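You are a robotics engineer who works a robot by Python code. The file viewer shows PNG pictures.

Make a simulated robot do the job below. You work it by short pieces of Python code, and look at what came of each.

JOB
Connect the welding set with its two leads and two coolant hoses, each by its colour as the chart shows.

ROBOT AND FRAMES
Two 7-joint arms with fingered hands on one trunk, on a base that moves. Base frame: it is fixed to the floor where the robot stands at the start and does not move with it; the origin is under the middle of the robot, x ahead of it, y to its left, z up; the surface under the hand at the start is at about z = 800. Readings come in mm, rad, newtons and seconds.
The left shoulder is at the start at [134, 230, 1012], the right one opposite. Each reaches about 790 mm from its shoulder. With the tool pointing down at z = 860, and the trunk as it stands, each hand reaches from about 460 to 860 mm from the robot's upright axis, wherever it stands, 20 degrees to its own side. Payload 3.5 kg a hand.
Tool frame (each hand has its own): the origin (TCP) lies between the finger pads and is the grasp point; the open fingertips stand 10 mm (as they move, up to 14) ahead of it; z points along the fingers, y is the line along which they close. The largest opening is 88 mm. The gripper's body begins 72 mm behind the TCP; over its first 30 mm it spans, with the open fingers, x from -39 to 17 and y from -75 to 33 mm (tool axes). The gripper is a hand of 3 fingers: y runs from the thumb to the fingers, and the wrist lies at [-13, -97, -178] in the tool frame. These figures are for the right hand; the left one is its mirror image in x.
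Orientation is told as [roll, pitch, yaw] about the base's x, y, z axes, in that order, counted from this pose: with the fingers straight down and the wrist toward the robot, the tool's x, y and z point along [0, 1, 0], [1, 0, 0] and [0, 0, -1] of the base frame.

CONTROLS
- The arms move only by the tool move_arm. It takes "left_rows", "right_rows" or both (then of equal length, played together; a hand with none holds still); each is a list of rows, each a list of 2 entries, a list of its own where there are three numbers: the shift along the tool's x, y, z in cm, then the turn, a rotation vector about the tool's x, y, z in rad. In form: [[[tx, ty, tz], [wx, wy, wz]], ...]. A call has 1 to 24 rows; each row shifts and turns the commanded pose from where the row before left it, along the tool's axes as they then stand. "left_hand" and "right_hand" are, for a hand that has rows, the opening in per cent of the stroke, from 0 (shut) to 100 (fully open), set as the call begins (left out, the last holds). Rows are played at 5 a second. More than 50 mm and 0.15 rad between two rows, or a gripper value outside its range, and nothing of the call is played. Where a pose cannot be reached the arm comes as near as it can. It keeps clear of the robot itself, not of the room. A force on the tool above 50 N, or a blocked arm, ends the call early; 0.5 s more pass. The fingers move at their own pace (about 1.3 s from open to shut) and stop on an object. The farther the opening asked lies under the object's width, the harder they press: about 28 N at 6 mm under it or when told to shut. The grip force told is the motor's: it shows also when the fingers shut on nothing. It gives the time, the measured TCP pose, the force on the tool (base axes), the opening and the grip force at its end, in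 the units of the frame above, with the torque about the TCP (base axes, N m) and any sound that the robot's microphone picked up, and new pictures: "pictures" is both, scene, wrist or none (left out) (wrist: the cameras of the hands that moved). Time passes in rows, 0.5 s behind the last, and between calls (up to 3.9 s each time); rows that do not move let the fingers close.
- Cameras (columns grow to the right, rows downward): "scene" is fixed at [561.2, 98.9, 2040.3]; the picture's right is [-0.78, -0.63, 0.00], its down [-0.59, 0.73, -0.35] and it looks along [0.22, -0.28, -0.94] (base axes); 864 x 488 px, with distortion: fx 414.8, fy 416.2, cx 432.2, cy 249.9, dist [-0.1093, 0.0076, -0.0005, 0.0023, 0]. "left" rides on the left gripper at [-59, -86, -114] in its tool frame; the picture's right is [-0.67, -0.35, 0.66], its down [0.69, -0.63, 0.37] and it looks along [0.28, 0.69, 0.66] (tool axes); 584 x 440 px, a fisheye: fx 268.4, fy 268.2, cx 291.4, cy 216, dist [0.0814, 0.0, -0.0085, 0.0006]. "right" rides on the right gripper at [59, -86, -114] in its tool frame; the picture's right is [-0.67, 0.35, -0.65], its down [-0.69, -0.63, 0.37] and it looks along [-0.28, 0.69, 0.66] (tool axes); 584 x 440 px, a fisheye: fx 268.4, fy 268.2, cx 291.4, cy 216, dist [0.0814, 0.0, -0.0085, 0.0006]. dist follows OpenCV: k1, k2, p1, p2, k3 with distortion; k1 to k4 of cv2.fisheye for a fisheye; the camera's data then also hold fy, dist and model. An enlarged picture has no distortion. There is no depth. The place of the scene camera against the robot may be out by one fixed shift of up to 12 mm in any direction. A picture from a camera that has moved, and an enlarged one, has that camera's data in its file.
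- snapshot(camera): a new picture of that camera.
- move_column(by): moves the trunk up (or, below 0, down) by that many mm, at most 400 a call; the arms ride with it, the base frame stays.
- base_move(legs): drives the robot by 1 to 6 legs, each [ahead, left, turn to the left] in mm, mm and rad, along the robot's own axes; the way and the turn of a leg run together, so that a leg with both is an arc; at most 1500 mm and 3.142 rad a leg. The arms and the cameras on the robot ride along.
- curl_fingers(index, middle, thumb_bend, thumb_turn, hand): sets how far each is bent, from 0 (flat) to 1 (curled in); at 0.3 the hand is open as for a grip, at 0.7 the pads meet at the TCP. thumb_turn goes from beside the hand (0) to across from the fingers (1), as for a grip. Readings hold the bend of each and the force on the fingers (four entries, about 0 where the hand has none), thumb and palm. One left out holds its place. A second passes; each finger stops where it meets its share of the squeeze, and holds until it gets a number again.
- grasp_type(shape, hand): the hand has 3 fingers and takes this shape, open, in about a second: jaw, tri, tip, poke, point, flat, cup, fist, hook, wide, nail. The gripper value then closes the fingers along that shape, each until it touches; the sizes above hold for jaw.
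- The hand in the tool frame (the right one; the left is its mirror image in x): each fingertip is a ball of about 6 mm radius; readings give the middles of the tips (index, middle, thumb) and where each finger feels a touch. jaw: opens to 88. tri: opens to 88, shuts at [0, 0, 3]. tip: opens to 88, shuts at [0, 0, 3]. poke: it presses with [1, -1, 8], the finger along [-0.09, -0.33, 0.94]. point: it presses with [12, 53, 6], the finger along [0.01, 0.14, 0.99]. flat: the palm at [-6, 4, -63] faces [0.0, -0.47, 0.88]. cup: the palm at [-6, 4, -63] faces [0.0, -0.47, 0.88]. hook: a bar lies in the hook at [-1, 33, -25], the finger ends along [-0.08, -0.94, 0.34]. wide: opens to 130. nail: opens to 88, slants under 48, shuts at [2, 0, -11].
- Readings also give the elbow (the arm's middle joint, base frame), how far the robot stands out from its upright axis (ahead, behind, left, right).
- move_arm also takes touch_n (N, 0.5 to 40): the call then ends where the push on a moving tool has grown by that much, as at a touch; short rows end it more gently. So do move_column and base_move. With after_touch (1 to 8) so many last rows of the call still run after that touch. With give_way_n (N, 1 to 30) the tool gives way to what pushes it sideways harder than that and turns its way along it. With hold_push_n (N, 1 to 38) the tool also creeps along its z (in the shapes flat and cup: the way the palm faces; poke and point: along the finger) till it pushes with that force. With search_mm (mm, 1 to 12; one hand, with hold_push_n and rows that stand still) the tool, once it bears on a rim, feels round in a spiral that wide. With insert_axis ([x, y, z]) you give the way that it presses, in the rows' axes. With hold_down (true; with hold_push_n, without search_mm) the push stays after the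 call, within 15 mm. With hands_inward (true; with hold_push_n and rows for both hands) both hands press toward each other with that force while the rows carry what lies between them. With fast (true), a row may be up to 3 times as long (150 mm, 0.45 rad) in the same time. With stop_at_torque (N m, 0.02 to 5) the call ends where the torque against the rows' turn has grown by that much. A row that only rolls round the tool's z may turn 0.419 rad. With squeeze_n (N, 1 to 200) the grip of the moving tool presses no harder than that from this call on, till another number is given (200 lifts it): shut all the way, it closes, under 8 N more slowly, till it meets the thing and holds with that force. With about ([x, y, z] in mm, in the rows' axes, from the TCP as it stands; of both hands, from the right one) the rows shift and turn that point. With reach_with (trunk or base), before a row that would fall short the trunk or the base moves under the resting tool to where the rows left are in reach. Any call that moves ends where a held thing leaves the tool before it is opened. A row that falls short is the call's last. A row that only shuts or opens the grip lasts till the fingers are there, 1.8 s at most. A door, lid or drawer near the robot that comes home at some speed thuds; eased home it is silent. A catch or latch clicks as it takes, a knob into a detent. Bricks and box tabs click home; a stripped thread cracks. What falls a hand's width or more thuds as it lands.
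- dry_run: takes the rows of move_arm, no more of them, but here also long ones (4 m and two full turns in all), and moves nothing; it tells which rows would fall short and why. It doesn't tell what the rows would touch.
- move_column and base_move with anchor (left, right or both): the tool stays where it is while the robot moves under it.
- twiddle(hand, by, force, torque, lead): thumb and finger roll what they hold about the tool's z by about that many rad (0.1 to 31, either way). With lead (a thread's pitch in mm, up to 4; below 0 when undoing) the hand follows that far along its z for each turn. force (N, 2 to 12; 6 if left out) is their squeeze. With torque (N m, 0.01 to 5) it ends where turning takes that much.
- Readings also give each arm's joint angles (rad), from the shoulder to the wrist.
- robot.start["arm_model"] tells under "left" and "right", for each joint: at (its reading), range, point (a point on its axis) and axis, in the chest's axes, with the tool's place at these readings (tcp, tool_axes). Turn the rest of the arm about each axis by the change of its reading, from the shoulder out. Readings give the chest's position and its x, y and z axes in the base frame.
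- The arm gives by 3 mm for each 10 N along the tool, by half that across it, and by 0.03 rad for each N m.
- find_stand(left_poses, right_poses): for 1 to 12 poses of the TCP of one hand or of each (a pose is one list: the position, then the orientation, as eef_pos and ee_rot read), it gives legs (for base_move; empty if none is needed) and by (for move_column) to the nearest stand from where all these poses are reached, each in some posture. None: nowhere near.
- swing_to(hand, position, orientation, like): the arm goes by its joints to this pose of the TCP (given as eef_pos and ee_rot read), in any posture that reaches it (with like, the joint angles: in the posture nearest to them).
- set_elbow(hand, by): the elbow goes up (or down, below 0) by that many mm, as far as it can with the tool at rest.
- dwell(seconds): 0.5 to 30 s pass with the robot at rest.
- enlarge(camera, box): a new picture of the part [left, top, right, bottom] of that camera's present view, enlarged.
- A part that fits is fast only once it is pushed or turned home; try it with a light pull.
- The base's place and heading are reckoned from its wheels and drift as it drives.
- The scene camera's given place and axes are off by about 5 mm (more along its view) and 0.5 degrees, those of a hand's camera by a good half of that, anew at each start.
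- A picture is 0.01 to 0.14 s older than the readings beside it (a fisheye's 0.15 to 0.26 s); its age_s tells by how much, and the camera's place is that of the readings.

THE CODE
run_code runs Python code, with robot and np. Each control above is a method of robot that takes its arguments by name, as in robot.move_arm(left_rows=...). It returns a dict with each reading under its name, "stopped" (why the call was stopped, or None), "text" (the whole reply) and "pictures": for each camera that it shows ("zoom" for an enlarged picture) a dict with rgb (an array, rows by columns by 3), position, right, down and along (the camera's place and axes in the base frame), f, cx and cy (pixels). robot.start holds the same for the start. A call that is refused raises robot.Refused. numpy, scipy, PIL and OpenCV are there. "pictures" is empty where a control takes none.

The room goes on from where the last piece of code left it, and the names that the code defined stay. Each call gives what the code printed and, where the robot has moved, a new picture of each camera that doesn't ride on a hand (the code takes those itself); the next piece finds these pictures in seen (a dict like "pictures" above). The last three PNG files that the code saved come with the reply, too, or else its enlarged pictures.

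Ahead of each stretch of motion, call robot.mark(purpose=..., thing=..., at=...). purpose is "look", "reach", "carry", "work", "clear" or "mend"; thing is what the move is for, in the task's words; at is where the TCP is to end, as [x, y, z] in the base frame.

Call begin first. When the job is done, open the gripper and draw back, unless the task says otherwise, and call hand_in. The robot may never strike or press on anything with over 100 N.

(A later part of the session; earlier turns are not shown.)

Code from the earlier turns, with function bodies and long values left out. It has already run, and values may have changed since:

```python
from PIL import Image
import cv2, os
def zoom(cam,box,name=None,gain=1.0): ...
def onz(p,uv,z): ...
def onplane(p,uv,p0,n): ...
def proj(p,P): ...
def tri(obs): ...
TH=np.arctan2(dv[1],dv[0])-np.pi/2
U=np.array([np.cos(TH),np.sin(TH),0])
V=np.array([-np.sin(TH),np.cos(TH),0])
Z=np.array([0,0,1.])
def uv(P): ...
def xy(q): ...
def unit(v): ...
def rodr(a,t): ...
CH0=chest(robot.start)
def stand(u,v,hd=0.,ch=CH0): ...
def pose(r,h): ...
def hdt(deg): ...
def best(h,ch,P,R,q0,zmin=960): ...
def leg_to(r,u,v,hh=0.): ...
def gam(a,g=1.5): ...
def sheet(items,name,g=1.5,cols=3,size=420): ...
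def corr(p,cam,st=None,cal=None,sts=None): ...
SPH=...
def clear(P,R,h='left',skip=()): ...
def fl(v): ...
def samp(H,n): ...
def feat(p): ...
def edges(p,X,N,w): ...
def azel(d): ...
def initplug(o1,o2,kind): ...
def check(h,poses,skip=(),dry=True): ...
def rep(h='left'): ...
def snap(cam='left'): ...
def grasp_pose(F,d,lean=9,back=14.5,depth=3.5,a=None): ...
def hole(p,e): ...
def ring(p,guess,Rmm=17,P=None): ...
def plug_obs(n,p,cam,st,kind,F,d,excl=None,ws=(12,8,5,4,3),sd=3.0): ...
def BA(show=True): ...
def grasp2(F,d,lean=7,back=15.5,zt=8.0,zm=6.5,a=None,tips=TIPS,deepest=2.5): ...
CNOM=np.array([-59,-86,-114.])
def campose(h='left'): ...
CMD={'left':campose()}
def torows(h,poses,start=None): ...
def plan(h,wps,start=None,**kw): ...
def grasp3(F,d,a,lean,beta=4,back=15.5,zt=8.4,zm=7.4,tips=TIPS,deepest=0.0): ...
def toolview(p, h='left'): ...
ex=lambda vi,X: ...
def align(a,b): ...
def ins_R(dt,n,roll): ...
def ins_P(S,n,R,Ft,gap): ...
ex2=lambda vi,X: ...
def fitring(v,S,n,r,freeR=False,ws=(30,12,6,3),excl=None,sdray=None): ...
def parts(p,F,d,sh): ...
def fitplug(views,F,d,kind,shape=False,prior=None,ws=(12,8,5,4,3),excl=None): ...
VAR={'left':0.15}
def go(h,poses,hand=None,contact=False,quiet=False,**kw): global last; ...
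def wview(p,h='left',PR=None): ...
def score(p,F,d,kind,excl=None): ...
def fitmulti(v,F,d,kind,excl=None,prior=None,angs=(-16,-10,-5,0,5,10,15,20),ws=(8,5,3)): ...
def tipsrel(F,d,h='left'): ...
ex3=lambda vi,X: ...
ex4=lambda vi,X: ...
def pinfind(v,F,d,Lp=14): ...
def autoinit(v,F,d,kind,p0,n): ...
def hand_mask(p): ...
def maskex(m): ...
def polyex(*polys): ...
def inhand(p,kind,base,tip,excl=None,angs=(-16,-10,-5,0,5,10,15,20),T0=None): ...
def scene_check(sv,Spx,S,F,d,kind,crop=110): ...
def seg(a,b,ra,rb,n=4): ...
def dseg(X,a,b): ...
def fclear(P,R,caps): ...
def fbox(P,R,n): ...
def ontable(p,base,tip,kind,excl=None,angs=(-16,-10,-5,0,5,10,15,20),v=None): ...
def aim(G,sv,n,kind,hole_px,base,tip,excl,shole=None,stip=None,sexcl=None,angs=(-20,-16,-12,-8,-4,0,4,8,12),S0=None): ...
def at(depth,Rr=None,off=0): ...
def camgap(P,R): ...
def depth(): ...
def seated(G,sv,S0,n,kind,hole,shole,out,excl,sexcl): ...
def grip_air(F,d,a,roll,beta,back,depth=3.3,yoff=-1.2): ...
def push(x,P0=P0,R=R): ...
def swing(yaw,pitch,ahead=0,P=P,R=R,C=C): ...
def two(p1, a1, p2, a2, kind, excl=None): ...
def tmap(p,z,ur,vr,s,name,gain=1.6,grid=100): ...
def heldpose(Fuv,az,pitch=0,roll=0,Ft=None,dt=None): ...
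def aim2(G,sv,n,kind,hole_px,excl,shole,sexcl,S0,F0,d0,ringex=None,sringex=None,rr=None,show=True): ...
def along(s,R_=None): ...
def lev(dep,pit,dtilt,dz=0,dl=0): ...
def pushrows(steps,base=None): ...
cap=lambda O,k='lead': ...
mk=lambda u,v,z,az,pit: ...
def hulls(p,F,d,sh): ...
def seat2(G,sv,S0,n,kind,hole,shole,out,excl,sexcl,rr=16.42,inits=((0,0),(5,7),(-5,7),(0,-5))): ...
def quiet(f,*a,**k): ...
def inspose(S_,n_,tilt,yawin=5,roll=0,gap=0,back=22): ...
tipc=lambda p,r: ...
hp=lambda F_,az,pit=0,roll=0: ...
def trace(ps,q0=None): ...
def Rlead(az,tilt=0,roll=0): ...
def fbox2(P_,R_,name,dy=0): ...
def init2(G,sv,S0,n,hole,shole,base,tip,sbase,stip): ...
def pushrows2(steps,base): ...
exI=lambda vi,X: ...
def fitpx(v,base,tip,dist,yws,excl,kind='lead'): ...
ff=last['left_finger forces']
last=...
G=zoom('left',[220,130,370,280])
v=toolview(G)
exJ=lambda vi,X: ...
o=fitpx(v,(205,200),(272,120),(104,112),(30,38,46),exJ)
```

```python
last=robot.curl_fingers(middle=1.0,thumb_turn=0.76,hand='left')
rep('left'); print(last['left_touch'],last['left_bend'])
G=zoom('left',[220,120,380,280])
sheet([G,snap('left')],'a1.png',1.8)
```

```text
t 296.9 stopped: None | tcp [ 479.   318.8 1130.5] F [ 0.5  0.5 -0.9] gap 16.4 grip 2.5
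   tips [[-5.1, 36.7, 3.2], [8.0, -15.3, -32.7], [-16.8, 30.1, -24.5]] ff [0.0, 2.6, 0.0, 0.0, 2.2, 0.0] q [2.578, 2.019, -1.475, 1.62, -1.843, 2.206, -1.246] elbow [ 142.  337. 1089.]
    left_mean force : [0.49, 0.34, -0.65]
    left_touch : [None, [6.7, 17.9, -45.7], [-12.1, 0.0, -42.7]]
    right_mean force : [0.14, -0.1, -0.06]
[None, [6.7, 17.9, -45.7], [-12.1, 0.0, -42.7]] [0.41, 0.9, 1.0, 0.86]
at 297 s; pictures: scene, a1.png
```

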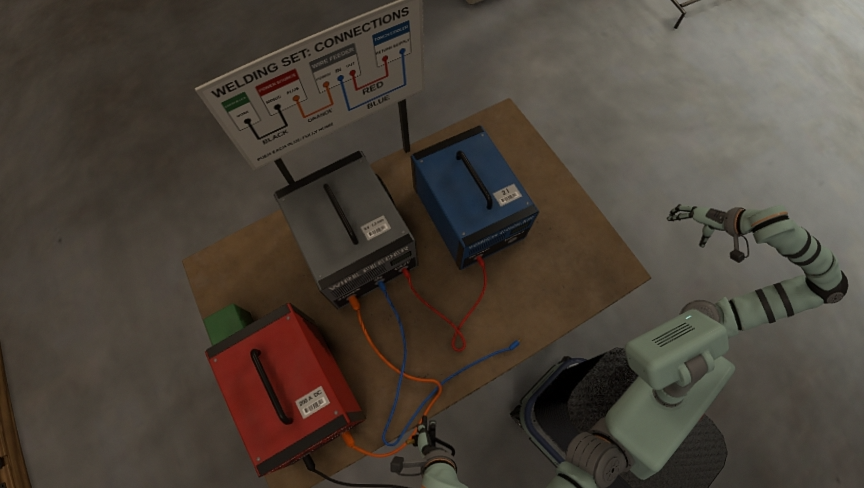

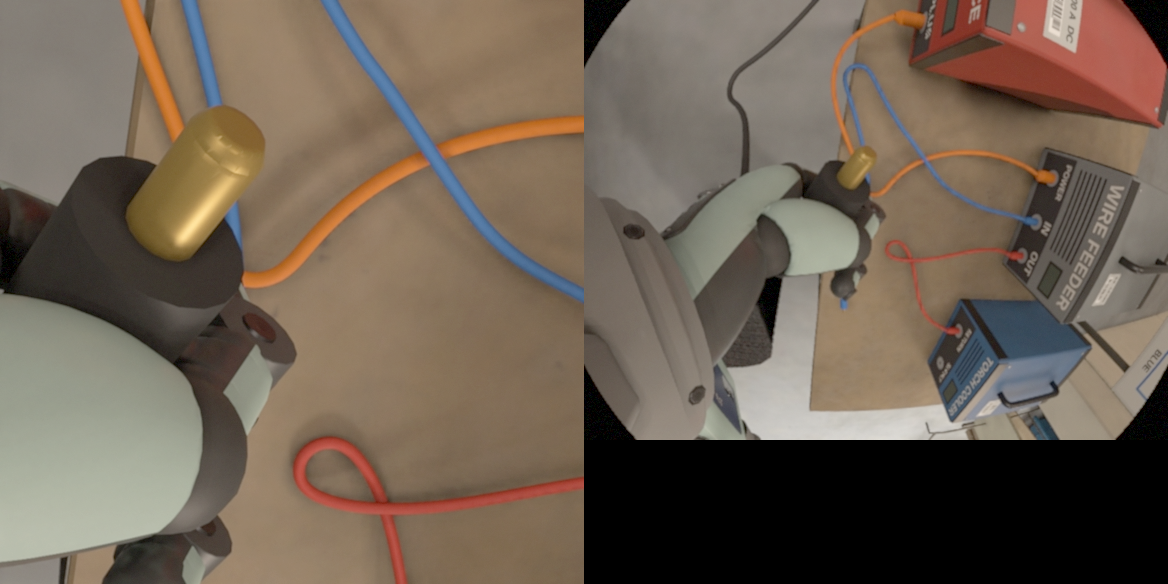

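```python
G=zoom('left',[220,130,370,280]); v=toolview(G)
o=fitplug([v],np.array([-30.6,0.4,-55]),unit(np.array([-0.93,-0.27,-0.22])),'lead',excl=exJ,ws=(20,14,10,6,4,3,3))
FtK,dtK=o[0],o[1]; Ft,dt=FtK.copy(),dtK.copy(); print(FtK.round(1),dtK.round(3),o[-1])
P,R=CMD['left']; print('world',uv(P+R@FtK).round(0),azel(R@dtK),'gravity in tool',(R.T@-Z).round(2))
print(SPH); print(CH0)
sc=corr(snap('scene'),'scene')
for px in [(0,0),(0,244),(0,390),(20,487),(150,487),(100,244),(200,0),(180,260),(400,487)]:
    print(px,uv(onz(sc,px,0)).round(0))
sheet([o[3][0],snap('right')],'a1.png',1.8)
```

```text
[-29.9   0.9 -56.2] [-0.931 -0.264 -0.25 ] 0.07303395325374307
world [ 449.  370. 1152.] (67.7, 25.1) gravity in tool [0.1  0.93 0.36]
[((-5, 16, 4), 6), ((9, 16, 4), 6), ((0, -16, 4), 6), ((-7, 26, -25), 8), ((10, 26, -25), 8), ((0, 28, -62), 20), ((0, -32, -22), 10), ((0, -38, -65), 24), ((10, -20, -95), 32), ((13, -60, -130), 42), ((13, -97, -178), 58), ((-61, -91, -119), 14), ((-65, -101, -129), 14)]
(array([ 76.5,  -1.4, 995.8]), array([[ 0.938,  0.   ,  0.345],
       [ 0.   ,  1.   , -0.001],
       [-0.345,  0.001,  0.938]]))
(0, 0) [5522. 2306.    0.]
(0, 244) [2562. 2282.    0.]
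(0, 390) [1645. 2438.    0.]
(20, 487) [1094. 2454.    0.]
(150, 487) [ 790. 1692.    0.]
(100, 244) [2157. 1584.    0.]
(200, 0) [3832.  461.    0.]
(180, 260) [1801. 1158.    0.]
(400, 487) [252. 617.   0.]
at 297 s; pictures: a1.png
```

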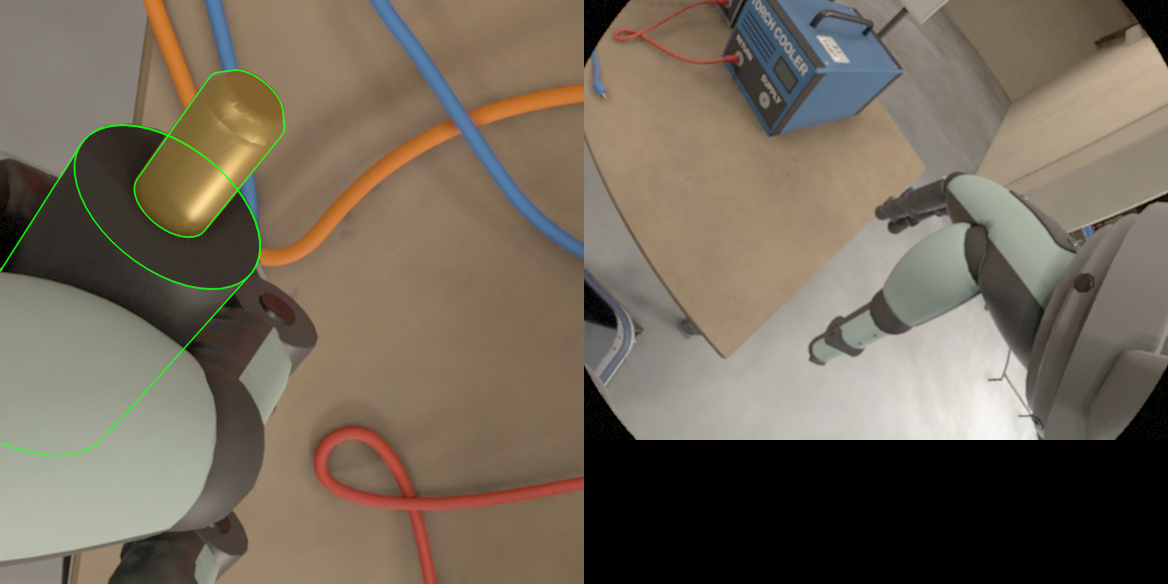

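```python
import time
q0=np.array(last['left_joint angles']); t0=time.time()
SW=xy([943,756,855]); nW=-V
def bestq(ch,P,R,seeds):
    bb=None
    for q in seeds:
        b=best('left',ch,P,R,q,zmin=900)
        if b is not None and (bb is None or b[0]>bb[0]): bb=b
    return bb
seeds=[q0,np.array([1.937,1.452,-1.864,1.443,-2.396,1.162,-1.365])]
for roll in (-30,-50,-70):
    P_,R_=hp([943,756,855],-90,0,roll)
    print('roll',roll,'g',(R_.T@-Z).round(2),'wrist',uv(P_+R_@np.array([13,-97,-178.])).round(0),'cam',uv(P_+R_@CNOM).round(0))
    for hd in (-45,-70,-90,-110,-130):
        row=[]
        for (a,l_) in ((550,100),(650,100),(550,300),(650,300),(450,450)):
            h=hdt(hd); B=xy([943,790,0])-h*a-np.cross(Z,h)*l_; b_=uv(B)
            dtab=np.hypot(max(0,459-b_[0],b_[0]-1275),max(0,b_[1]-798))
            if dtab<290: row.append('   -   '); continue
            b=bestq(stand(b_[0],b_[1],np.radians(hd)),P_,R_,seeds)
            row.append('(%d,%d) %s'%(b_[0],b_[1],None if b is None else round(b[0],2)))
        print('  ',hd,row)
print(time.time()-t0)
```

```text
roll -30 g [-0.35  0.48  0.8 ] wrist [ 923.  740. 1015.] cam [904. 691. 933.]
Traceback (most recent call last):
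  File "code230", line 17, in <module>
    h=hdt(hd); B=xy([943,790,0])-h*a-np.cross(Z,h)*l_; b_=uv(B)
  File "code13", line 3, in hdt
    def hdt(deg): return hd(deg+np.degrees(TH))
                         ~~^^^^^^^^^^^^^^^^^^^^
TypeError: 'int' object is not callable
at 297 s; pictures: none, as the robot has not moved
```

```python
def hd(deg): return np.array([np.cos(np.radians(deg)),np.sin(np.radians(deg)),0.])
print(hdt(0),U,hdt(90),V)
t0=time.time()
def search(P_,R_,hds,offs,ref=(943,790)):
    for hh in hds:
        row=[]
        for (a_,l_) in offs:
            h_=hdt(hh); b_=uv(xy([ref[0],ref[1],0])-h_*a_-np.cross(Z,h_)*l_)
            dtab=np.hypot(max(0,459-b_[0],b_[0]-1275),max(0,b_[1]-798))
            if dtab<290: row.append('   -   '); continue
            b=bestq(stand(b_[0],b_[1],np.radians(hh)),P_,R_,seeds)
            row.append('(%d,%d) %s'%(b_[0],b_[1],None if b is None else round(b[0],2)))
        print('  ',hh,row)
for roll in (-30,-50,-70):
    P_,R_=hp([943,756,855],-90,0,roll)
    print('roll',roll,'g',(R_.T@-Z).round(2),'wrist',uv(P_+R_@np.array([13,-97,-178.])).round(0),'cam',uv(P_+R_@CNOM).round(0))
    search(P_,R_,(-45,-70,-90,-110,-130),((550,100),(650,100),(550,300),(650,300),(450,450)))
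print(time.time()-t0)
```

```text
[ 0.932 -0.363  0.   ] [ 0.932 -0.363  0.   ] [0.363 0.932 0.   ] [0.363 0.932 0.   ]
roll -30 g [-0.35  0.48  0.8 ] wrist [ 923.  740. 1015.] cam [904. 691. 933.]
   -45 ['(483,1108) 0.81', '(412,1178) 0.65', '   -   ', '(271,1037) 0.53', '   -   ']
   -70 ['(660,1272) 0.84', '(626,1366) 0.55', '(472,1204) 0.77', '(438,1298) 0.68', '   -   ']
   -90 ['(843,1340) 0.89', '(843,1440) 0.45', '(643,1340) 0.82', '(643,1440) 0.66', '(493,1240) 0.73']
   -110 ['(1037,1341) 0.94', '(1071,1435) 0.47', '(849,1409) 0.85', '(883,1503) 0.67', '(674,1366) 0.79']
   -130 ['(1219,1275) 1.03', '(1284,1352) 0.6', '(1066,1404) 0.95', '(1130,1480) 0.67', '(887,1423) 0.8']
roll -50 g [-0.36  0.74  0.57] wrist [ 979.  740. 1012.] cam [933. 691. 942.]
   -45 ['(483,1108) 0.81', '(412,1178) None', '   -   ', '(271,1037) -0.05', '   -   ']
   -70 ['(660,1272) 0.94', '(626,1366) 0.44', '(472,1204) 0.82', '(438,1298) 0.34', '   -   ']
   -90 ['(843,1340) 1.04', '(843,1440) 0.66', '(643,1340) 0.93', '(643,1440) 0.64', '(493,1240) 0.78']
   -110 ['(1037,1341) 0.95', '(1071,1435) 0.86', '(849,1409) 0.99', '(883,1503) 0.79', '(674,1366) 0.8']
   -130 ['(1219,1275) 0.84', '(1284,1352) 1.04', '(1066,1404) 0.91', '(1130,1480) 0.96', '(887,1423) 0.69']
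roll -70 g [-0.33  0.91  0.27] wrist [1031.  740.  990.] cam [964. 691. 940.]
   -45 ['(483,1108) 0.59', '(412,1178) None', '   -   ', '(271,1037) None', '   -   ']
   -70 ['(660,1272) 1.01', '(626,1366) None', '(472,1204) 0.61', '(438,1298) None', '   -   ']
   -90 ['(843,1340) 1.0', '(843,1440) 0.74', '(643,1340) 0.97', '(643,1440) 0.43', '(493,1240) 0.65']
   -110 ['(1037,1341) 0.83', '(1071,1435) 1.06', '(849,1409) 0.99', '(883,1503) 0.84', '(674,1366) 0.74']
   -130 ['(1219,1275) 0.67', '(1284,1352) 1.18', '(1066,1404) 0.84', '(1130,1480) 1.12', '(887,1423) 0.58']
7.275149345397949
at 297 s; pictures: none, as the robot has not moved
```

```python
def simlegs(stands,n=6):
    x,y,th=last['robot x, y, heading']; legs=[]; path=[(x,y,th)]
    for (u_,v_,hh) in stands:
        lg_=leg_to({'robot x, y, heading':path[-1]},u_,v_,np.radians(hh)); legs.append(lg_); x,y,th=path[-1]
        for k in range(1,n+1):
            s=k/n; w=lg_[2]*s; d_=np.array(lg_[:2])*s
            if abs(w)>1e-5: d_=np.array([[np.sin(w),-(1-np.cos(w))],[1-np.cos(w),np.sin(w)]])/w@d_
            path.append((x+np.cos(th)*d_[0]-np.sin(th)*d_[1],y+np.sin(th)*d_[0]+np.cos(th)*d_[1],th+w))
    return legs,path
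def ride(P_,R_,b0,b1):
    Rz=rodr(Z,b1[2]-b0[2]); return Rz@(P_-np.array([b0[0],b0[1],0]))+np.array([b1[0],b1[1],0]),Rz@R_
TAIL=xy([500,666,857])
def showpath(stands):
    legs,path=simlegs(stands); print(np.round(legs,3).tolist())
    for b in path:
        Pl,Rl=ride(*CMD['left'],path[0],b); Pr,Rr_=ride(*pose(last,'right'),path[0],b); bu=uv(np.array([b[0],b[1],0]))
        rear=Pl+Rl@(FtK-42*dtK)
        print('base',bu[:2].round(0),round(np.degrees(b[2]-TH)),'tab',round(np.hypot(max(0,459-bu[0]),max(0,bu[1]-798))),'rear',uv(rear).round(0),'dist',round(np.linalg.norm(rear-TAIL)),clear(Pl,Rl)[:2],'R',uv(Pr)[:2].round(0),clear(Pr,Rr_,'right')[:2])
    return legs,path
legs,path=showpath([(100,380,12.6),(120,880,-35)])
Pl,Rl=ride(*CMD['left'],path[0],path[-1]); q0=np.array(last['left_joint angles'])
for F_,az,pit,roll in [((860,930,1020),-45,10,-62),((850,920,1000),-55,8,-60),((840,930,1040),-35,15,-65)]:
    P_,R_=hp(F_,az,pit,roll); out=[]
    for st in [(120,880,-35),(220,1040,-45),(360,1150,-55),(520,1200,-65)]:
        b=bestq(stand(st[0],st[1],np.radians(st[2])),P_,R_,[q0]); out.append(None if b is None else round(b[0],2))
    print(F_,az,out,'g',(R_.T@-Z).round(2),'dist',round(np.linalg.norm(P_+R_@(FtK-42*dtK)-TAIL)),clear(P_,R_))
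```

```text
[[119.757, 571.467, -0.0], [-79.772, 508.871, -0.831]]
base [ 108. -204.] 13 tab 351 rear [ 434.  335. 1134.] dist 437 (169.9, 'power') R [ 514. -442.] (311.2, 'table')
base [ 107. -107.] 13 tab 352 rear [ 433.  433. 1134.] dist 369 (100.8, 'power') R [ 512. -344.] (302.7, 'cooler')
base [105.  -9.] 13 tab 354 rear [ 432.  530. 1134.] dist 316 (81.9, 'power') R [ 511. -247.] (277.4, 'cooler')
base [104.  88.] 13 tab 355 rear [ 430.  627. 1134.] dist 289 (82.9, 'power') R [ 510. -150.] (275.4, 'cooler')
base [103. 185.] 13 tab 356 rear [ 429.  724. 1134.] dist 292 (83.9, 'power') R [508. -53.] (276.7, 'cooler')
base [101. 283.] 13 tab 358 rear [ 428.  822. 1134.] dist 326 (116.7, 'power') R [507.  45.] (277.9, 'cooler')
base [100. 380.] 13 tab 359 rear [ 426.  919. 1134.] dist 383 (193.0, 'power') R [506. 142.] (294.4, 'cooler')
base [ 74. 462.] 5 tab 385 rear [ 472.  951. 1134.] dist 398 (204.9, 'power') R [443. 170.] (311.2, 'table')
base [ 60. 546.] -3 tab 399 rear [ 521.  976. 1134.] dist 416 (221.1, 'power') R [385. 207.] (309.4, 'power')
base [ 57. 632.] -11 tab 402 rear [ 573.  994. 1134.] dist 435 (234.5, 'power') R [332. 251.] (303.5, 'power')
base [ 67. 717.] -19 tab 392 rear [ 628. 1004. 1134.] dist 456 (241.4, 'power') R [286. 302.] (302.6, 'power')
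base [ 88. 801.] -27 tab 371 rear [ 683. 1007. 1134.] dist 476 (241.6, 'power') R [248. 358.] (307.0, 'power')
base [120. 880.] -35 tab 349 rear [ 738. 1002. 1134.] dist 497 (234.3, 'power') R [218. 420.] (316.3, 'power')
(860, 930, 1020) -45 [np.float64(-0.07), np.float64(0.63), np.float64(0.56), np.float64(0.17)] g [-0.18  0.88  0.43] dist 469 (177.3, 'power', 11)
(850, 920, 1000) -55 [np.float64(-0.17), np.float64(0.58), np.float64(0.57), np.float64(0.2)] g [-0.22  0.86  0.45] dist 456 (147.7, 'power', 11)
(840, 930, 1040) -35 [np.float64(0.43), np.float64(0.78), np.float64(0.44), np.float64(0.11)] g [-0.09  0.91  0.4 ] dist 454 (174.8, 'power', 2)
at 297 s; pictures: none, as the robot has not moved
```

```python
def resync():
    P_,R_=campose(); CMD['left']=((P_+pose(last,'left')[0])/2,R_); VAR['left']=0.35
    x,y,th=last['robot x, y, heading']; print('base',uv(np.array([x,y,0]))[:2].round(0),round(np.degrees(th-TH),1))
def cage(show=True,box=[220,130,370,280],extra=None):
    global FtK,dtK,Ft,dt,G
    G=zoom('left',box); v_=toolview(G); best_=None
    for dF,dd in (((0,0,0),(0,0,0)),((0,0,-2),(0,0,-.1)),((0,0,2),(0,0,.1)),((0,-2,0),(0,-.1,0)),((0,2,0),(0,.1,0)),((3,0,0),(0,0,0))):
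        o_=fitplug([v_],FtK+np.array(dF),unit(dtK+np.array(dd)),'lead',excl=exJ,ws=(20,14,10,6,4,3,3)); s_=score(v_,o_[0],o_[1],'lead',exJ)
        if best_ is None or s_>best_[0]: best_=(s_,o_)
        if s_>230: break
    s_,o_=best_; print('in hand',o_[0].round(1),o_[1].round(3),'score',round(s_),'err',round(o_[-1],2))
    if s_>130: FtK,dtK=o_[0],o_[1]; Ft,dt=FtK.copy(),dtK.copy()
    P_,R_=CMD['left']; print('world',uv(P_+R_@FtK).round(1),azel(R_@dtK),'touch',last['left_touch'],last['left_bend'])
    if show: sheet([o_[3][0],snap('left')]+(extra or []),'a1.png',1.8)
robot.mark(purpose='carry',thing='black lead plug to earth block WORK',at=[float(x) for x in ride(*CMD['left'],path[0],path[-1])[0]])
last=robot.base_move(legs=legs[:1]); rep('left'); resync(); cage()
```

```text
t 300.9 stopped: None | tcp [ 466.5  902.7 1130.6] F [-0.1 -0.3 -0.9] gap 19.6 grip 1.4
   tips [[-5.1, 36.7, 3.2], [10.1, -12.4, -33.4], [-21.5, 29.8, -26.0]] ff [0.1, 1.1, 0.0, 0.0, 0.8, 0.7] q [2.578, 2.019, -1.475, 1.62, -1.843, 2.206, -1.244] elbow [ 129.  916. 1089.]
    left_touch : [None, [5.6, 17.5, -44.9], [-14.2, -0.7, -44.5]]
base [ 99. 374.] 12.9
in hand [-30.4   2.4 -58.4] [-0.921 -0.221 -0.321] score 218 err 0.07
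world [ 432.8  953.6 1152.1] (73.3, 23.9) touch [None, [5.6, 17.5, -44.9], [-14.2, -0.7, -44.5]] [0.41, 0.91, 1.0, 0.81]
at 301 s; pictures: scene, a1.png
```

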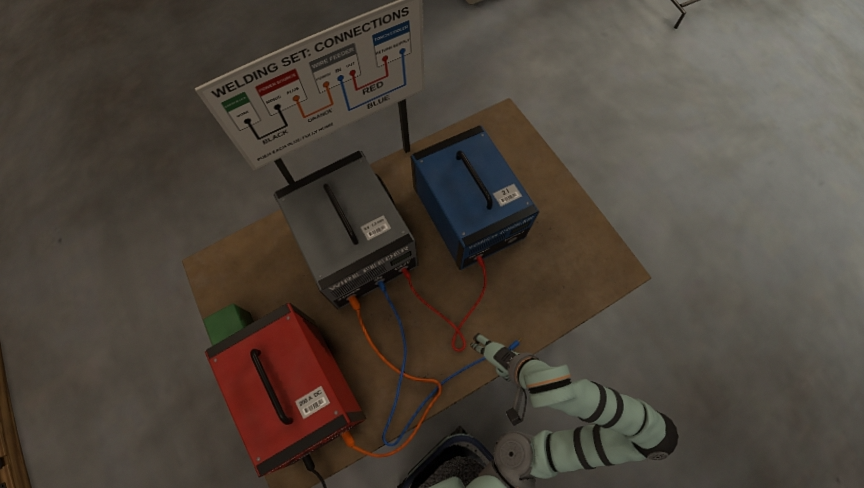

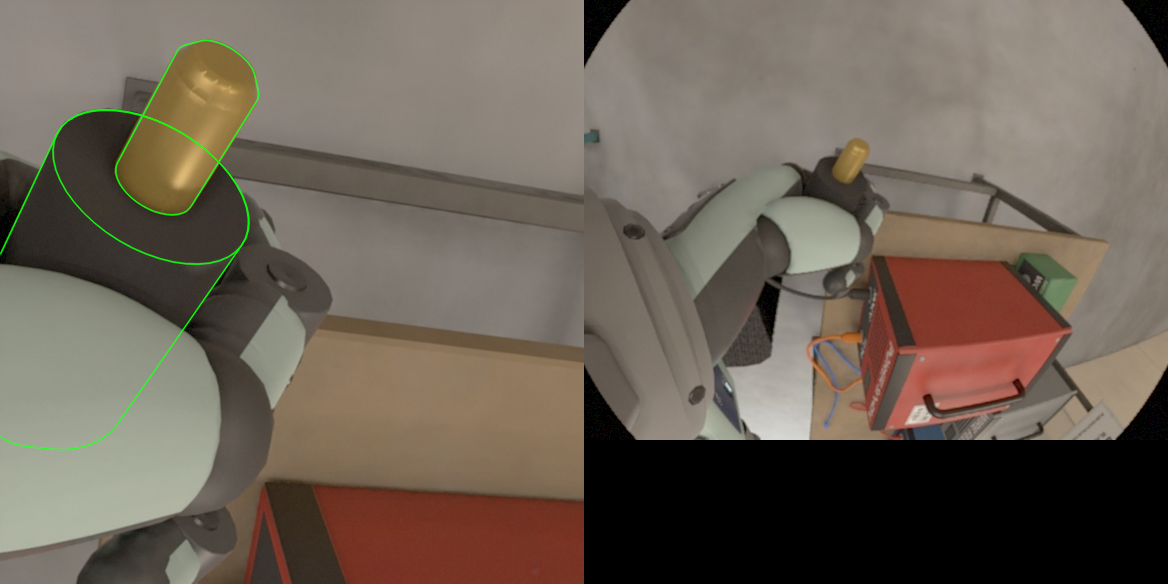

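```python
W1=zoom('left',[410,230,510,330]); W1v=wview(W1)
full1=snap('left'); full1v=wview(full1)
Zs=zoom('scene',[185,285,305,365])
sheet([W1,Zs],'a1.png',1.8)
print(uv(W1v['position']))
```

```text
[ 424.781  978.959 1254.245]
at 301 s; pictures: a1.png
```

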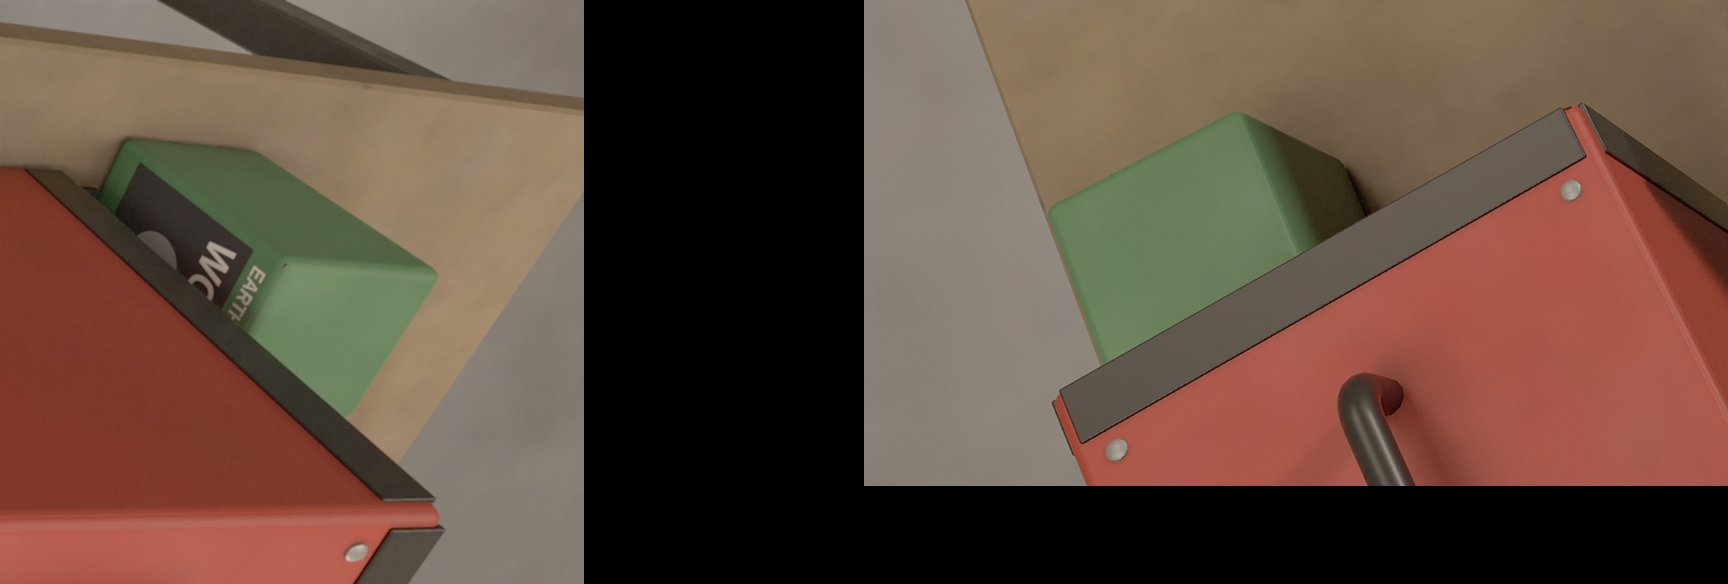

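```python
Zsv=corr(Zs,'scene')
for nm,px in dict(bFL=(126,139),bRL=(256,150),psB=(66,173),foot=(96,190),psB0=(25,168)).items(): print(nm,uv(onz(W1v,px,800)).round(0),uv(onz(W1v,px,810)).round(0))
for zt in (910,922,935):
    print(zt,[uv(onz(W1v,px,zt)).round(0).tolist() for px in ((284,263),(438,272),(350,415))],[uv(onz(Zsv,px,zt)).round(0).tolist() for px in ((184,208),(376,112),(438,255),(238,362))])
print('ps top',uv(onz(W1v,(435,499),1058)).round(0),[uv(onz(Zsv,px,1058)).round(0).tolist() for px in ((196,391),(700,107))])
X,e=tri([(W1v,(438,272)),(Zsv,(183,208))]); print('rear-left top',uv(X).round(0),e)
X,e=tri([(W1v,(435,499)),(Zsv,(196,391))]); print('ps rear-left top',uv(X).round(0),e)
print('block right bottom',uv(onz(Zsv,(480,162),800)).round(0))
for px in ((0,22),(584,97)): print('table edge',uv(onz(W1v,px,760)).round(0))
for px in ((0,36),(584,114),(400,462)): print('table edge top',uv(onz(W1v,px,800)).round(0))
Image.fromarray(gam(cv2.resize(full1['rgb'],None,fx=2,fy=2,interpolation=cv2.INTER_CUBIC),1.6)).save('a1.png')
W2=zoom('left',[420,240,480,300],'a2.png',1.8)
```

```text
bFL [907. 750. 800.] [896. 755. 810.]
bRL [1001.  752.  800.] [988. 757. 810.]
psB [877. 723. 800.] [867. 729. 810.]
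foot [903. 713. 800.] [892. 719. 810.]
psB0 [848. 724. 800.] [839. 730. 810.]
910 [[913.0, 746.0, 910.0], [1011.0, 748.0, 910.0], [1013.0, 650.0, 910.0]] [[1003.0, 769.0, 910.0], [1001.0, 671.0, 910.0], [919.0, 670.0, 910.0], [919.0, 770.0, 910.0]]
922 [[896.0, 754.0, 922.0], [990.0, 756.0, 922.0], [993.0, 661.0, 922.0]] [[997.0, 764.0, 922.0], [996.0, 667.0, 922.0], [915.0, 666.0, 922.0], [914.0, 765.0, 922.0]]
935 [[877.0, 763.0, 935.0], [968.0, 764.0, 935.0], [971.0, 674.0, 935.0]] [[991.0, 758.0, 935.0], [990.0, 663.0, 935.0], [910.0, 661.0, 935.0], [909.0, 759.0, 935.0]]
ps top [ 819.  756. 1058.] [[859.0, 727.0, 1058.0], [866.0, 502.0, 1058.0]]
rear-left top [992. 759. 925.] [4.6, 4.6]
ps rear-left top [ 864.  733. 1038.] [3.3, 3.3]
block right bottom [998. 668. 800.]
table edge [827. 799. 760.]
table edge [1295.  800.  760.]
table edge top [798. 805. 800.]
table edge top [1234.  803.  800.]
table edge top [1277.  500.  800.]
at 301 s; pictures: a1.png, a2.png
```

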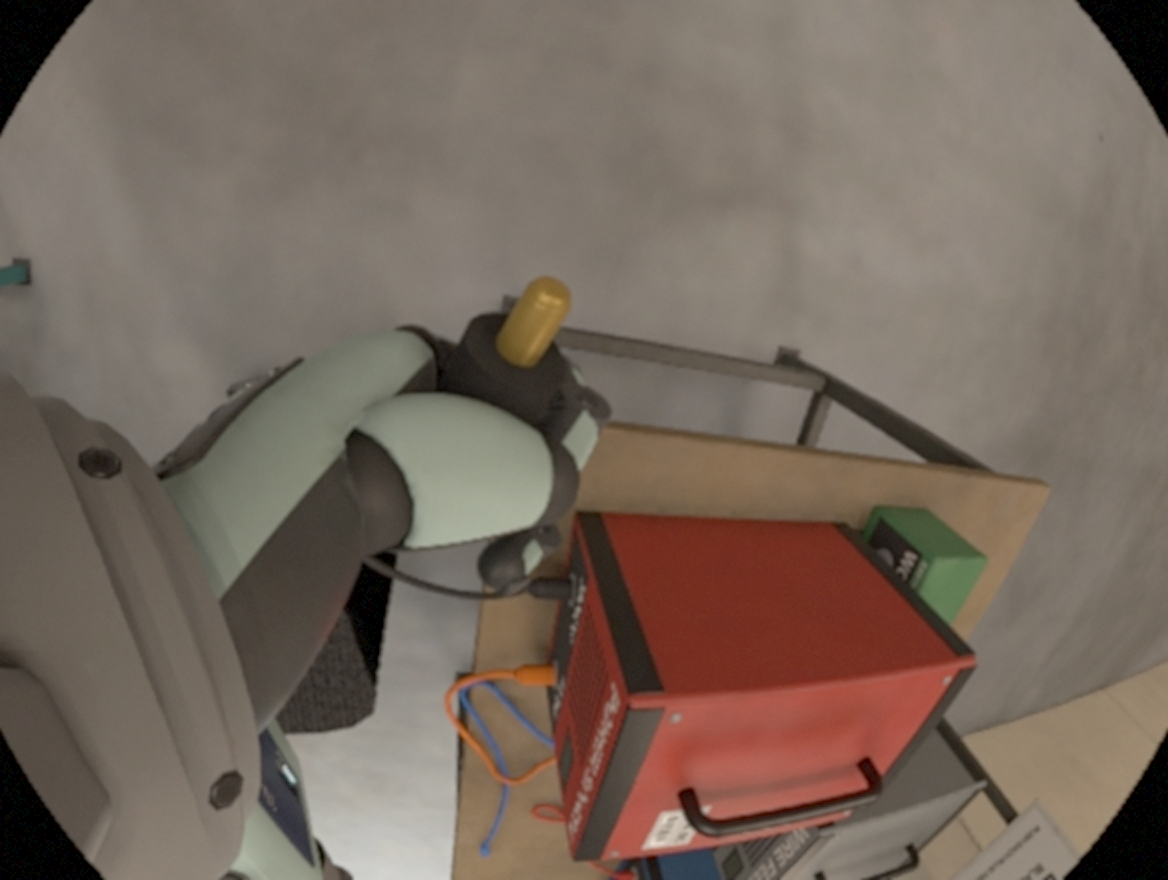

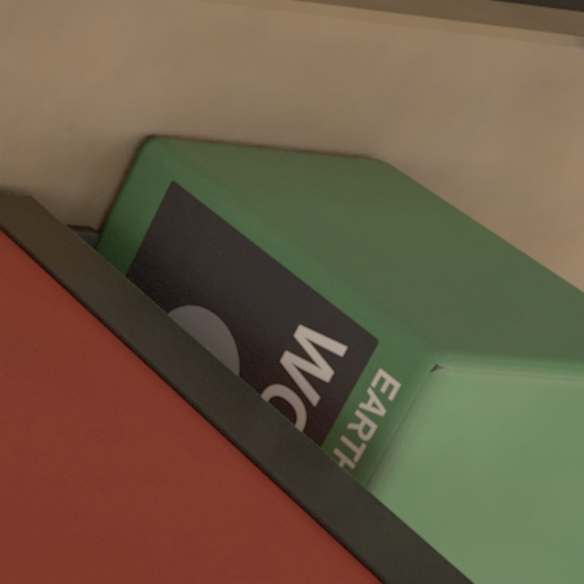

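```python
W2v=wview(W2); Pf=xy([906,700,850])
for nm,px in dict(panelBL=(175,182),panelTL=(378,340),ringL=(212,312),ringT=(240,365),ringB=(166,313),W0=(305,327),W1=(345,348),E0=(385,370),top=(437,366),bot=(148,137)).items(): print(nm,uv(onplane(W2v,px,Pf,U)).round(0))
W3=zoom('left',[412,248,448,284])
s0=robot.start['pictures']['scene']['rgb']; s1=snap('scene')['rgb']
crop=lambda im:cv2.resize(np.ascontiguousarray(im[270:488,170:400]).astype(np.uint8),None,fx=2.5,fy=2.5,interpolation=cv2.INTER_CUBIC)
sheet([crop(s0),crop(s1)],'a1.png',1.6)
sheet([W3,zoom('scene',[190,60,310,170])],'a2.png',1.8)
```

```text
panelBL [906. 744. 817.]
panelTL [906. 744. 898.]
ringL [906. 718. 849.]
ringT [906. 710. 865.]
ringB [906. 707. 835.]
W0 [906. 733. 878.]
W1 [906. 736. 891.]
E0 [906. 739. 904.]
top [906. 749. 915.]
bot [906. 751. 801.]
at 301 s; pictures: a1.png, a2.png
```

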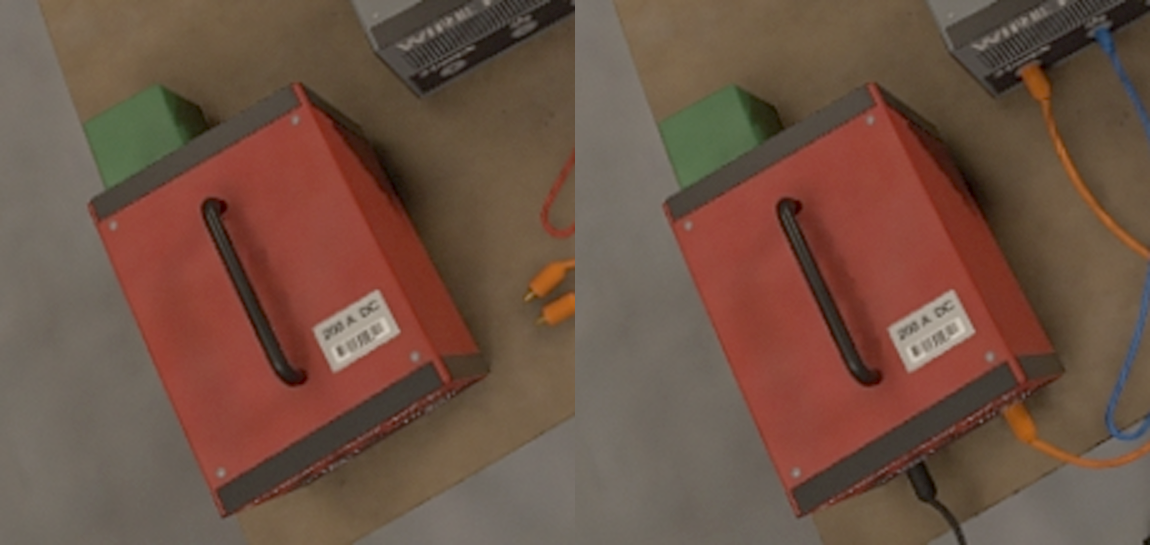

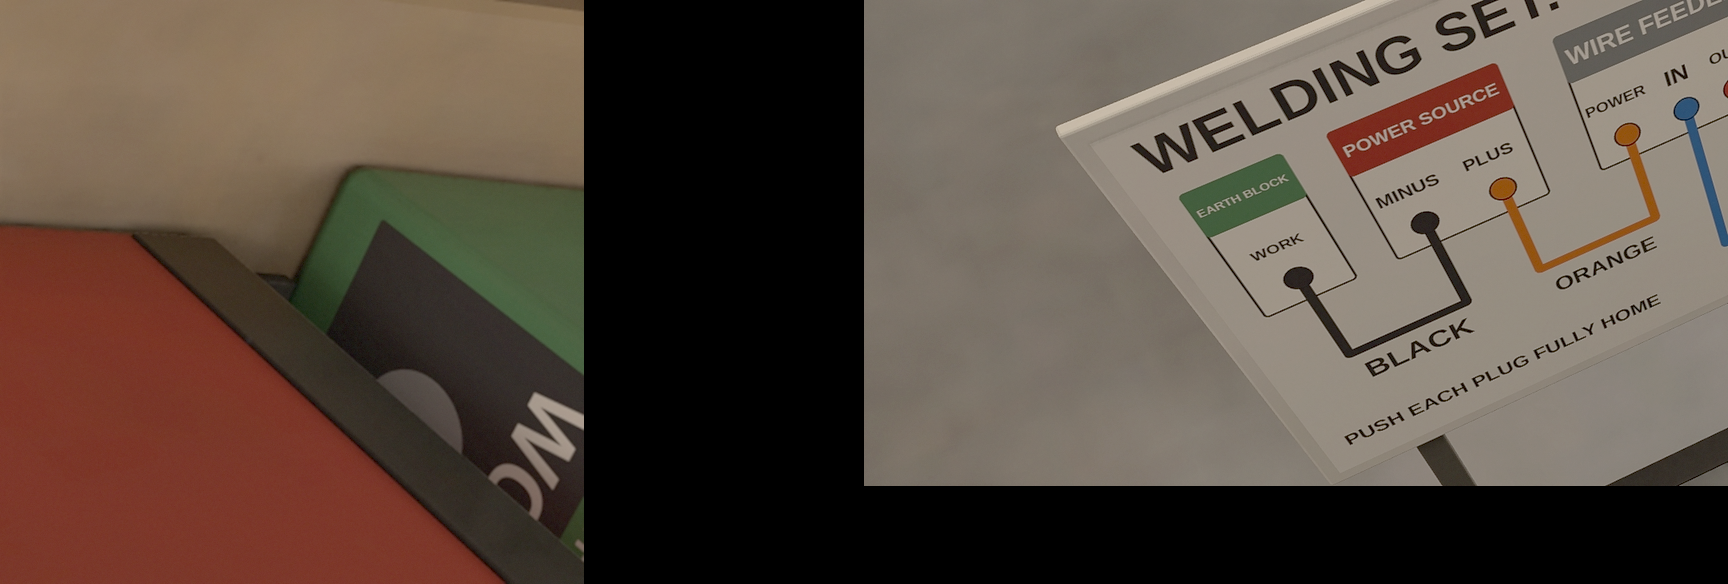

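```python
for nm,px in dict(teal=(12,136),foot0=(254,150),foot1=(394,177),wall1=(485,368),wall2=(580,330)).items(): print(nm,uv(onz(full1v,px,0)).round(0))
P,R=CMD['left']; q0=np.array(last['left_joint angles'])
legs,path=showpath([(130,880,-30)])
IDX=np.array([-5.1,36.7,3.2])
for az,pit,roll in ((10,15,-68),(0,10,-65),(20,20,-68)):
    _,R_=hp([0,0,0],az,pit,roll); P_=xy([960,760,900])-R_@IDX
    print(az,'z',uv(R_[:,2]).round(2),'rear',uv(P_+R_@(FtK-42*dtK)).round(0),round(np.linalg.norm(P_+R_@(FtK-42*dtK)-TAIL)),'g',(R_.T@-Z).round(2),clear(P_,R_,skip=('green',)))
    out=[]
    for st in [(130,880,-30),(170,900,-25),(190,950,-35),(220,1040,-45),(330,1080,-45),(360,1150,-55)]:
        b=bestq(stand(st[0],st[1],np.radians(st[2])),P_,R_,[q0]); out.append(None if b is None else round(float(b[0]),2))
    print('   ',out)
```

```text
teal [-833.  732.    0.]
foot0 [482. 784.   0.]
foot1 [1232.  777.    0.]
wall1 [ 3558. -1229.     0.]
wall2 [ 6724. -1115.     0.]
[[-45.3, 517.11, -0.749]]
base [ 99. 374.] 13 tab 360 rear [ 422.  917. 1135.] dist 383 (193.5, 'power') R [503. 141.] (295.5, 'cooler')
base [ 77. 458.] 6 tab 382 rear [ 465.  956. 1135.] dist 403 (212.2, 'power') R [450. 176.] (310.2, 'table')
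base [ 66. 543.] -1 tab 393 rear [ 514.  990. 1135.] dist 427 (235.9, 'power') R [401. 217.] (292.5, 'power')
base [ 66. 630.] -9 tab 393 rear [ 566. 1017. 1135.] dist 453 (258.9, 'power') R [358. 265.] (276.8, 'power')
base [ 77. 716.] -16 tab 382 rear [ 621. 1038. 1135.] dist 480 (275.9, 'power') R [321. 317.] (266.7, 'power')
base [ 98. 800.] -23 tab 361 rear [ 678. 1051. 1135.] dist 507 (286.3, 'power') R [290. 374.] (262.8, 'power')
base [130. 880.] -30 tab 339 rear [ 736. 1058. 1135.] dist 535 (289.3, 'power') R [268. 434.] (265.6, 'power')
10 z [-0.08 -0.93 -0.36] rear [951. 796. 942.] 477 g [-0.07  0.93  0.36] (75.9, 'power', 1)
    [None, None, 0.76, 1.0, 1.0, 0.93]
0 z [-0.26 -0.89 -0.38] rear [961. 795. 943.] 487 g [-0.16  0.91  0.38] (77.0, 'power', 1)
    [None, None, None, 0.58, 1.21, 1.12]
20 z [ 0.12 -0.92 -0.38] rear [942. 793. 941.] 467 g [0.02 0.93 0.38] (74.9, 'power', 1)
    [0.44, 0.69, 1.05, 1.18, 0.87, 0.82]
at 301 s; pictures: none, as the robot has not moved
```

```python
legs,path=showpath([(160,900,-36)])
robot.mark(purpose='carry',thing='black lead plug to earth block WORK',at=[float(x) for x in ride(*CMD['left'],path[0],path[-1])[0]])
last=robot.base_move(legs=legs); rep('left'); resync(); cage()
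full2=snap('left'); full2v=wview(full2); print(proj(full2v,xy([890,720,850])))
```

```text
[[-46.635, 544.07, -0.854]]
base [ 99. 374.] 13 tab 360 rear [ 422.  917. 1135.] dist 383 (193.5, 'power') R [503. 141.] (295.5, 'cooler')
base [ 77. 462.] 5 tab 382 rear [ 474.  954. 1135.] dist 401 (207.9, 'power') R [445. 174.] (310.2, 'table')
base [ 68. 553.] -3 tab 391 rear [ 531.  983. 1135.] dist 423 (228.5, 'power') R [391. 215.] (299.0, 'power')
base [ 72. 644.] -12 tab 387 rear [ 591. 1004. 1135.] dist 447 (244.8, 'power') R [344. 264.] (286.5, 'power')
base [ 89. 733.] -20 tab 370 rear [ 654. 1016. 1135.] dist 473 (253.4, 'power') R [304. 318.] (279.1, 'power')
base [119. 819.] -28 tab 341 rear [ 718. 1019. 1135.] dist 500 (253.7, 'power') R [273. 378.] (277.4, 'power')
base [160. 900.] -36 tab 316 rear [ 781. 1013. 1135.] dist 526 (245.2, 'power') R [250. 442.] (281.5, 'power')
t 304.5 stopped: None | tcp [ 795.2  967.1 1130.9] F [-0.7 -1.2 -1.3] gap 22.7 grip 1.0
   tips [[-5.1, 36.7, 3.2], [13.4, -8.7, -37.6], [-24.6, 31.3, -28.5]] ff [0.1, 1.2, 0.1, 0.1, 0.5, 0.6] q [2.578, 2.019, -1.475, 1.62, -1.843, 2.206, -1.243] elbow [ 587. 1229. 1085.]
    left_touch : [None, [2.6, 19.5, -47.6], [-14.9, 2.7, -43.8]]
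base [160. 894.] -35.4
in hand [-29.6   9.4 -58.1] [-0.93  -0.011 -0.367] score 244 err 0.04
world [ 812.7 1028.3 1145.1] (31.4, 13.1) touch [None, [2.6, 19.5, -47.6], [-14.9, 2.7, -43.8]] [0.41, 0.92, 1.0, 0.79]
[[388.704 233.313]]
at 304 s; pictures: scene, a1.png
```

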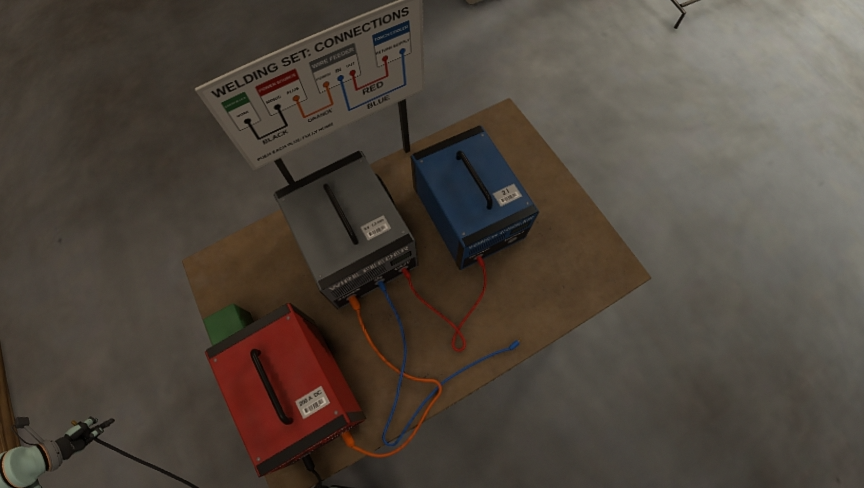

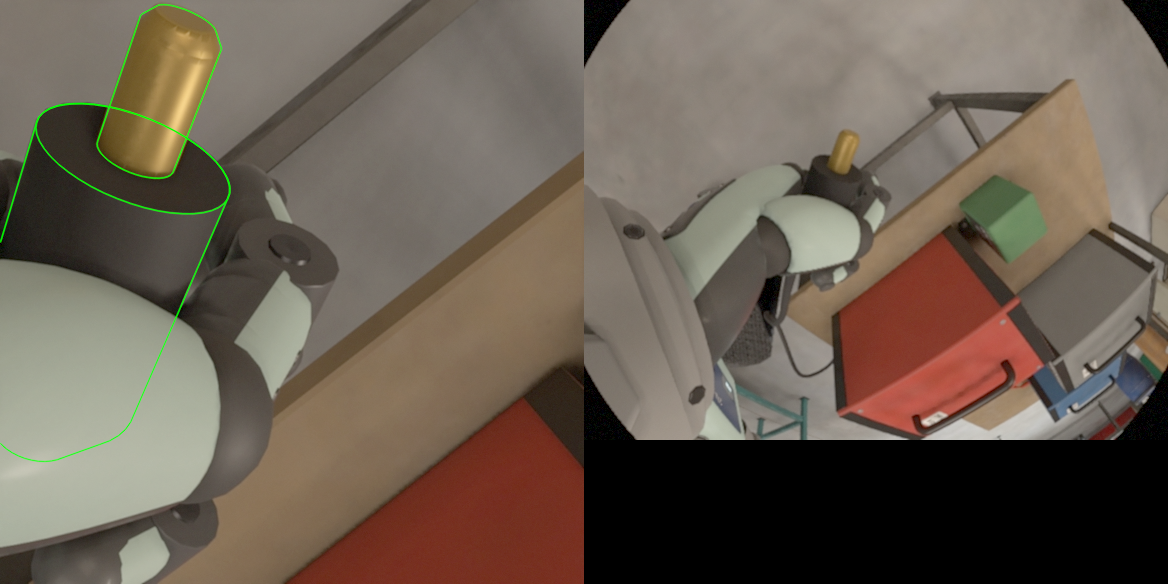

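```python
W4=zoom('left',[355,165,475,285]); W4v=wview(W4)
W5=zoom('left',[360,200,420,260]); W5v=wview(W5)
sheet([W4,W5],'a1.png',2.0)
Z6=zoom('scene',[50,390,230,488],'a2.png',1.8)
```

```text
at 304 s; pictures: a1.png, a2.png
```

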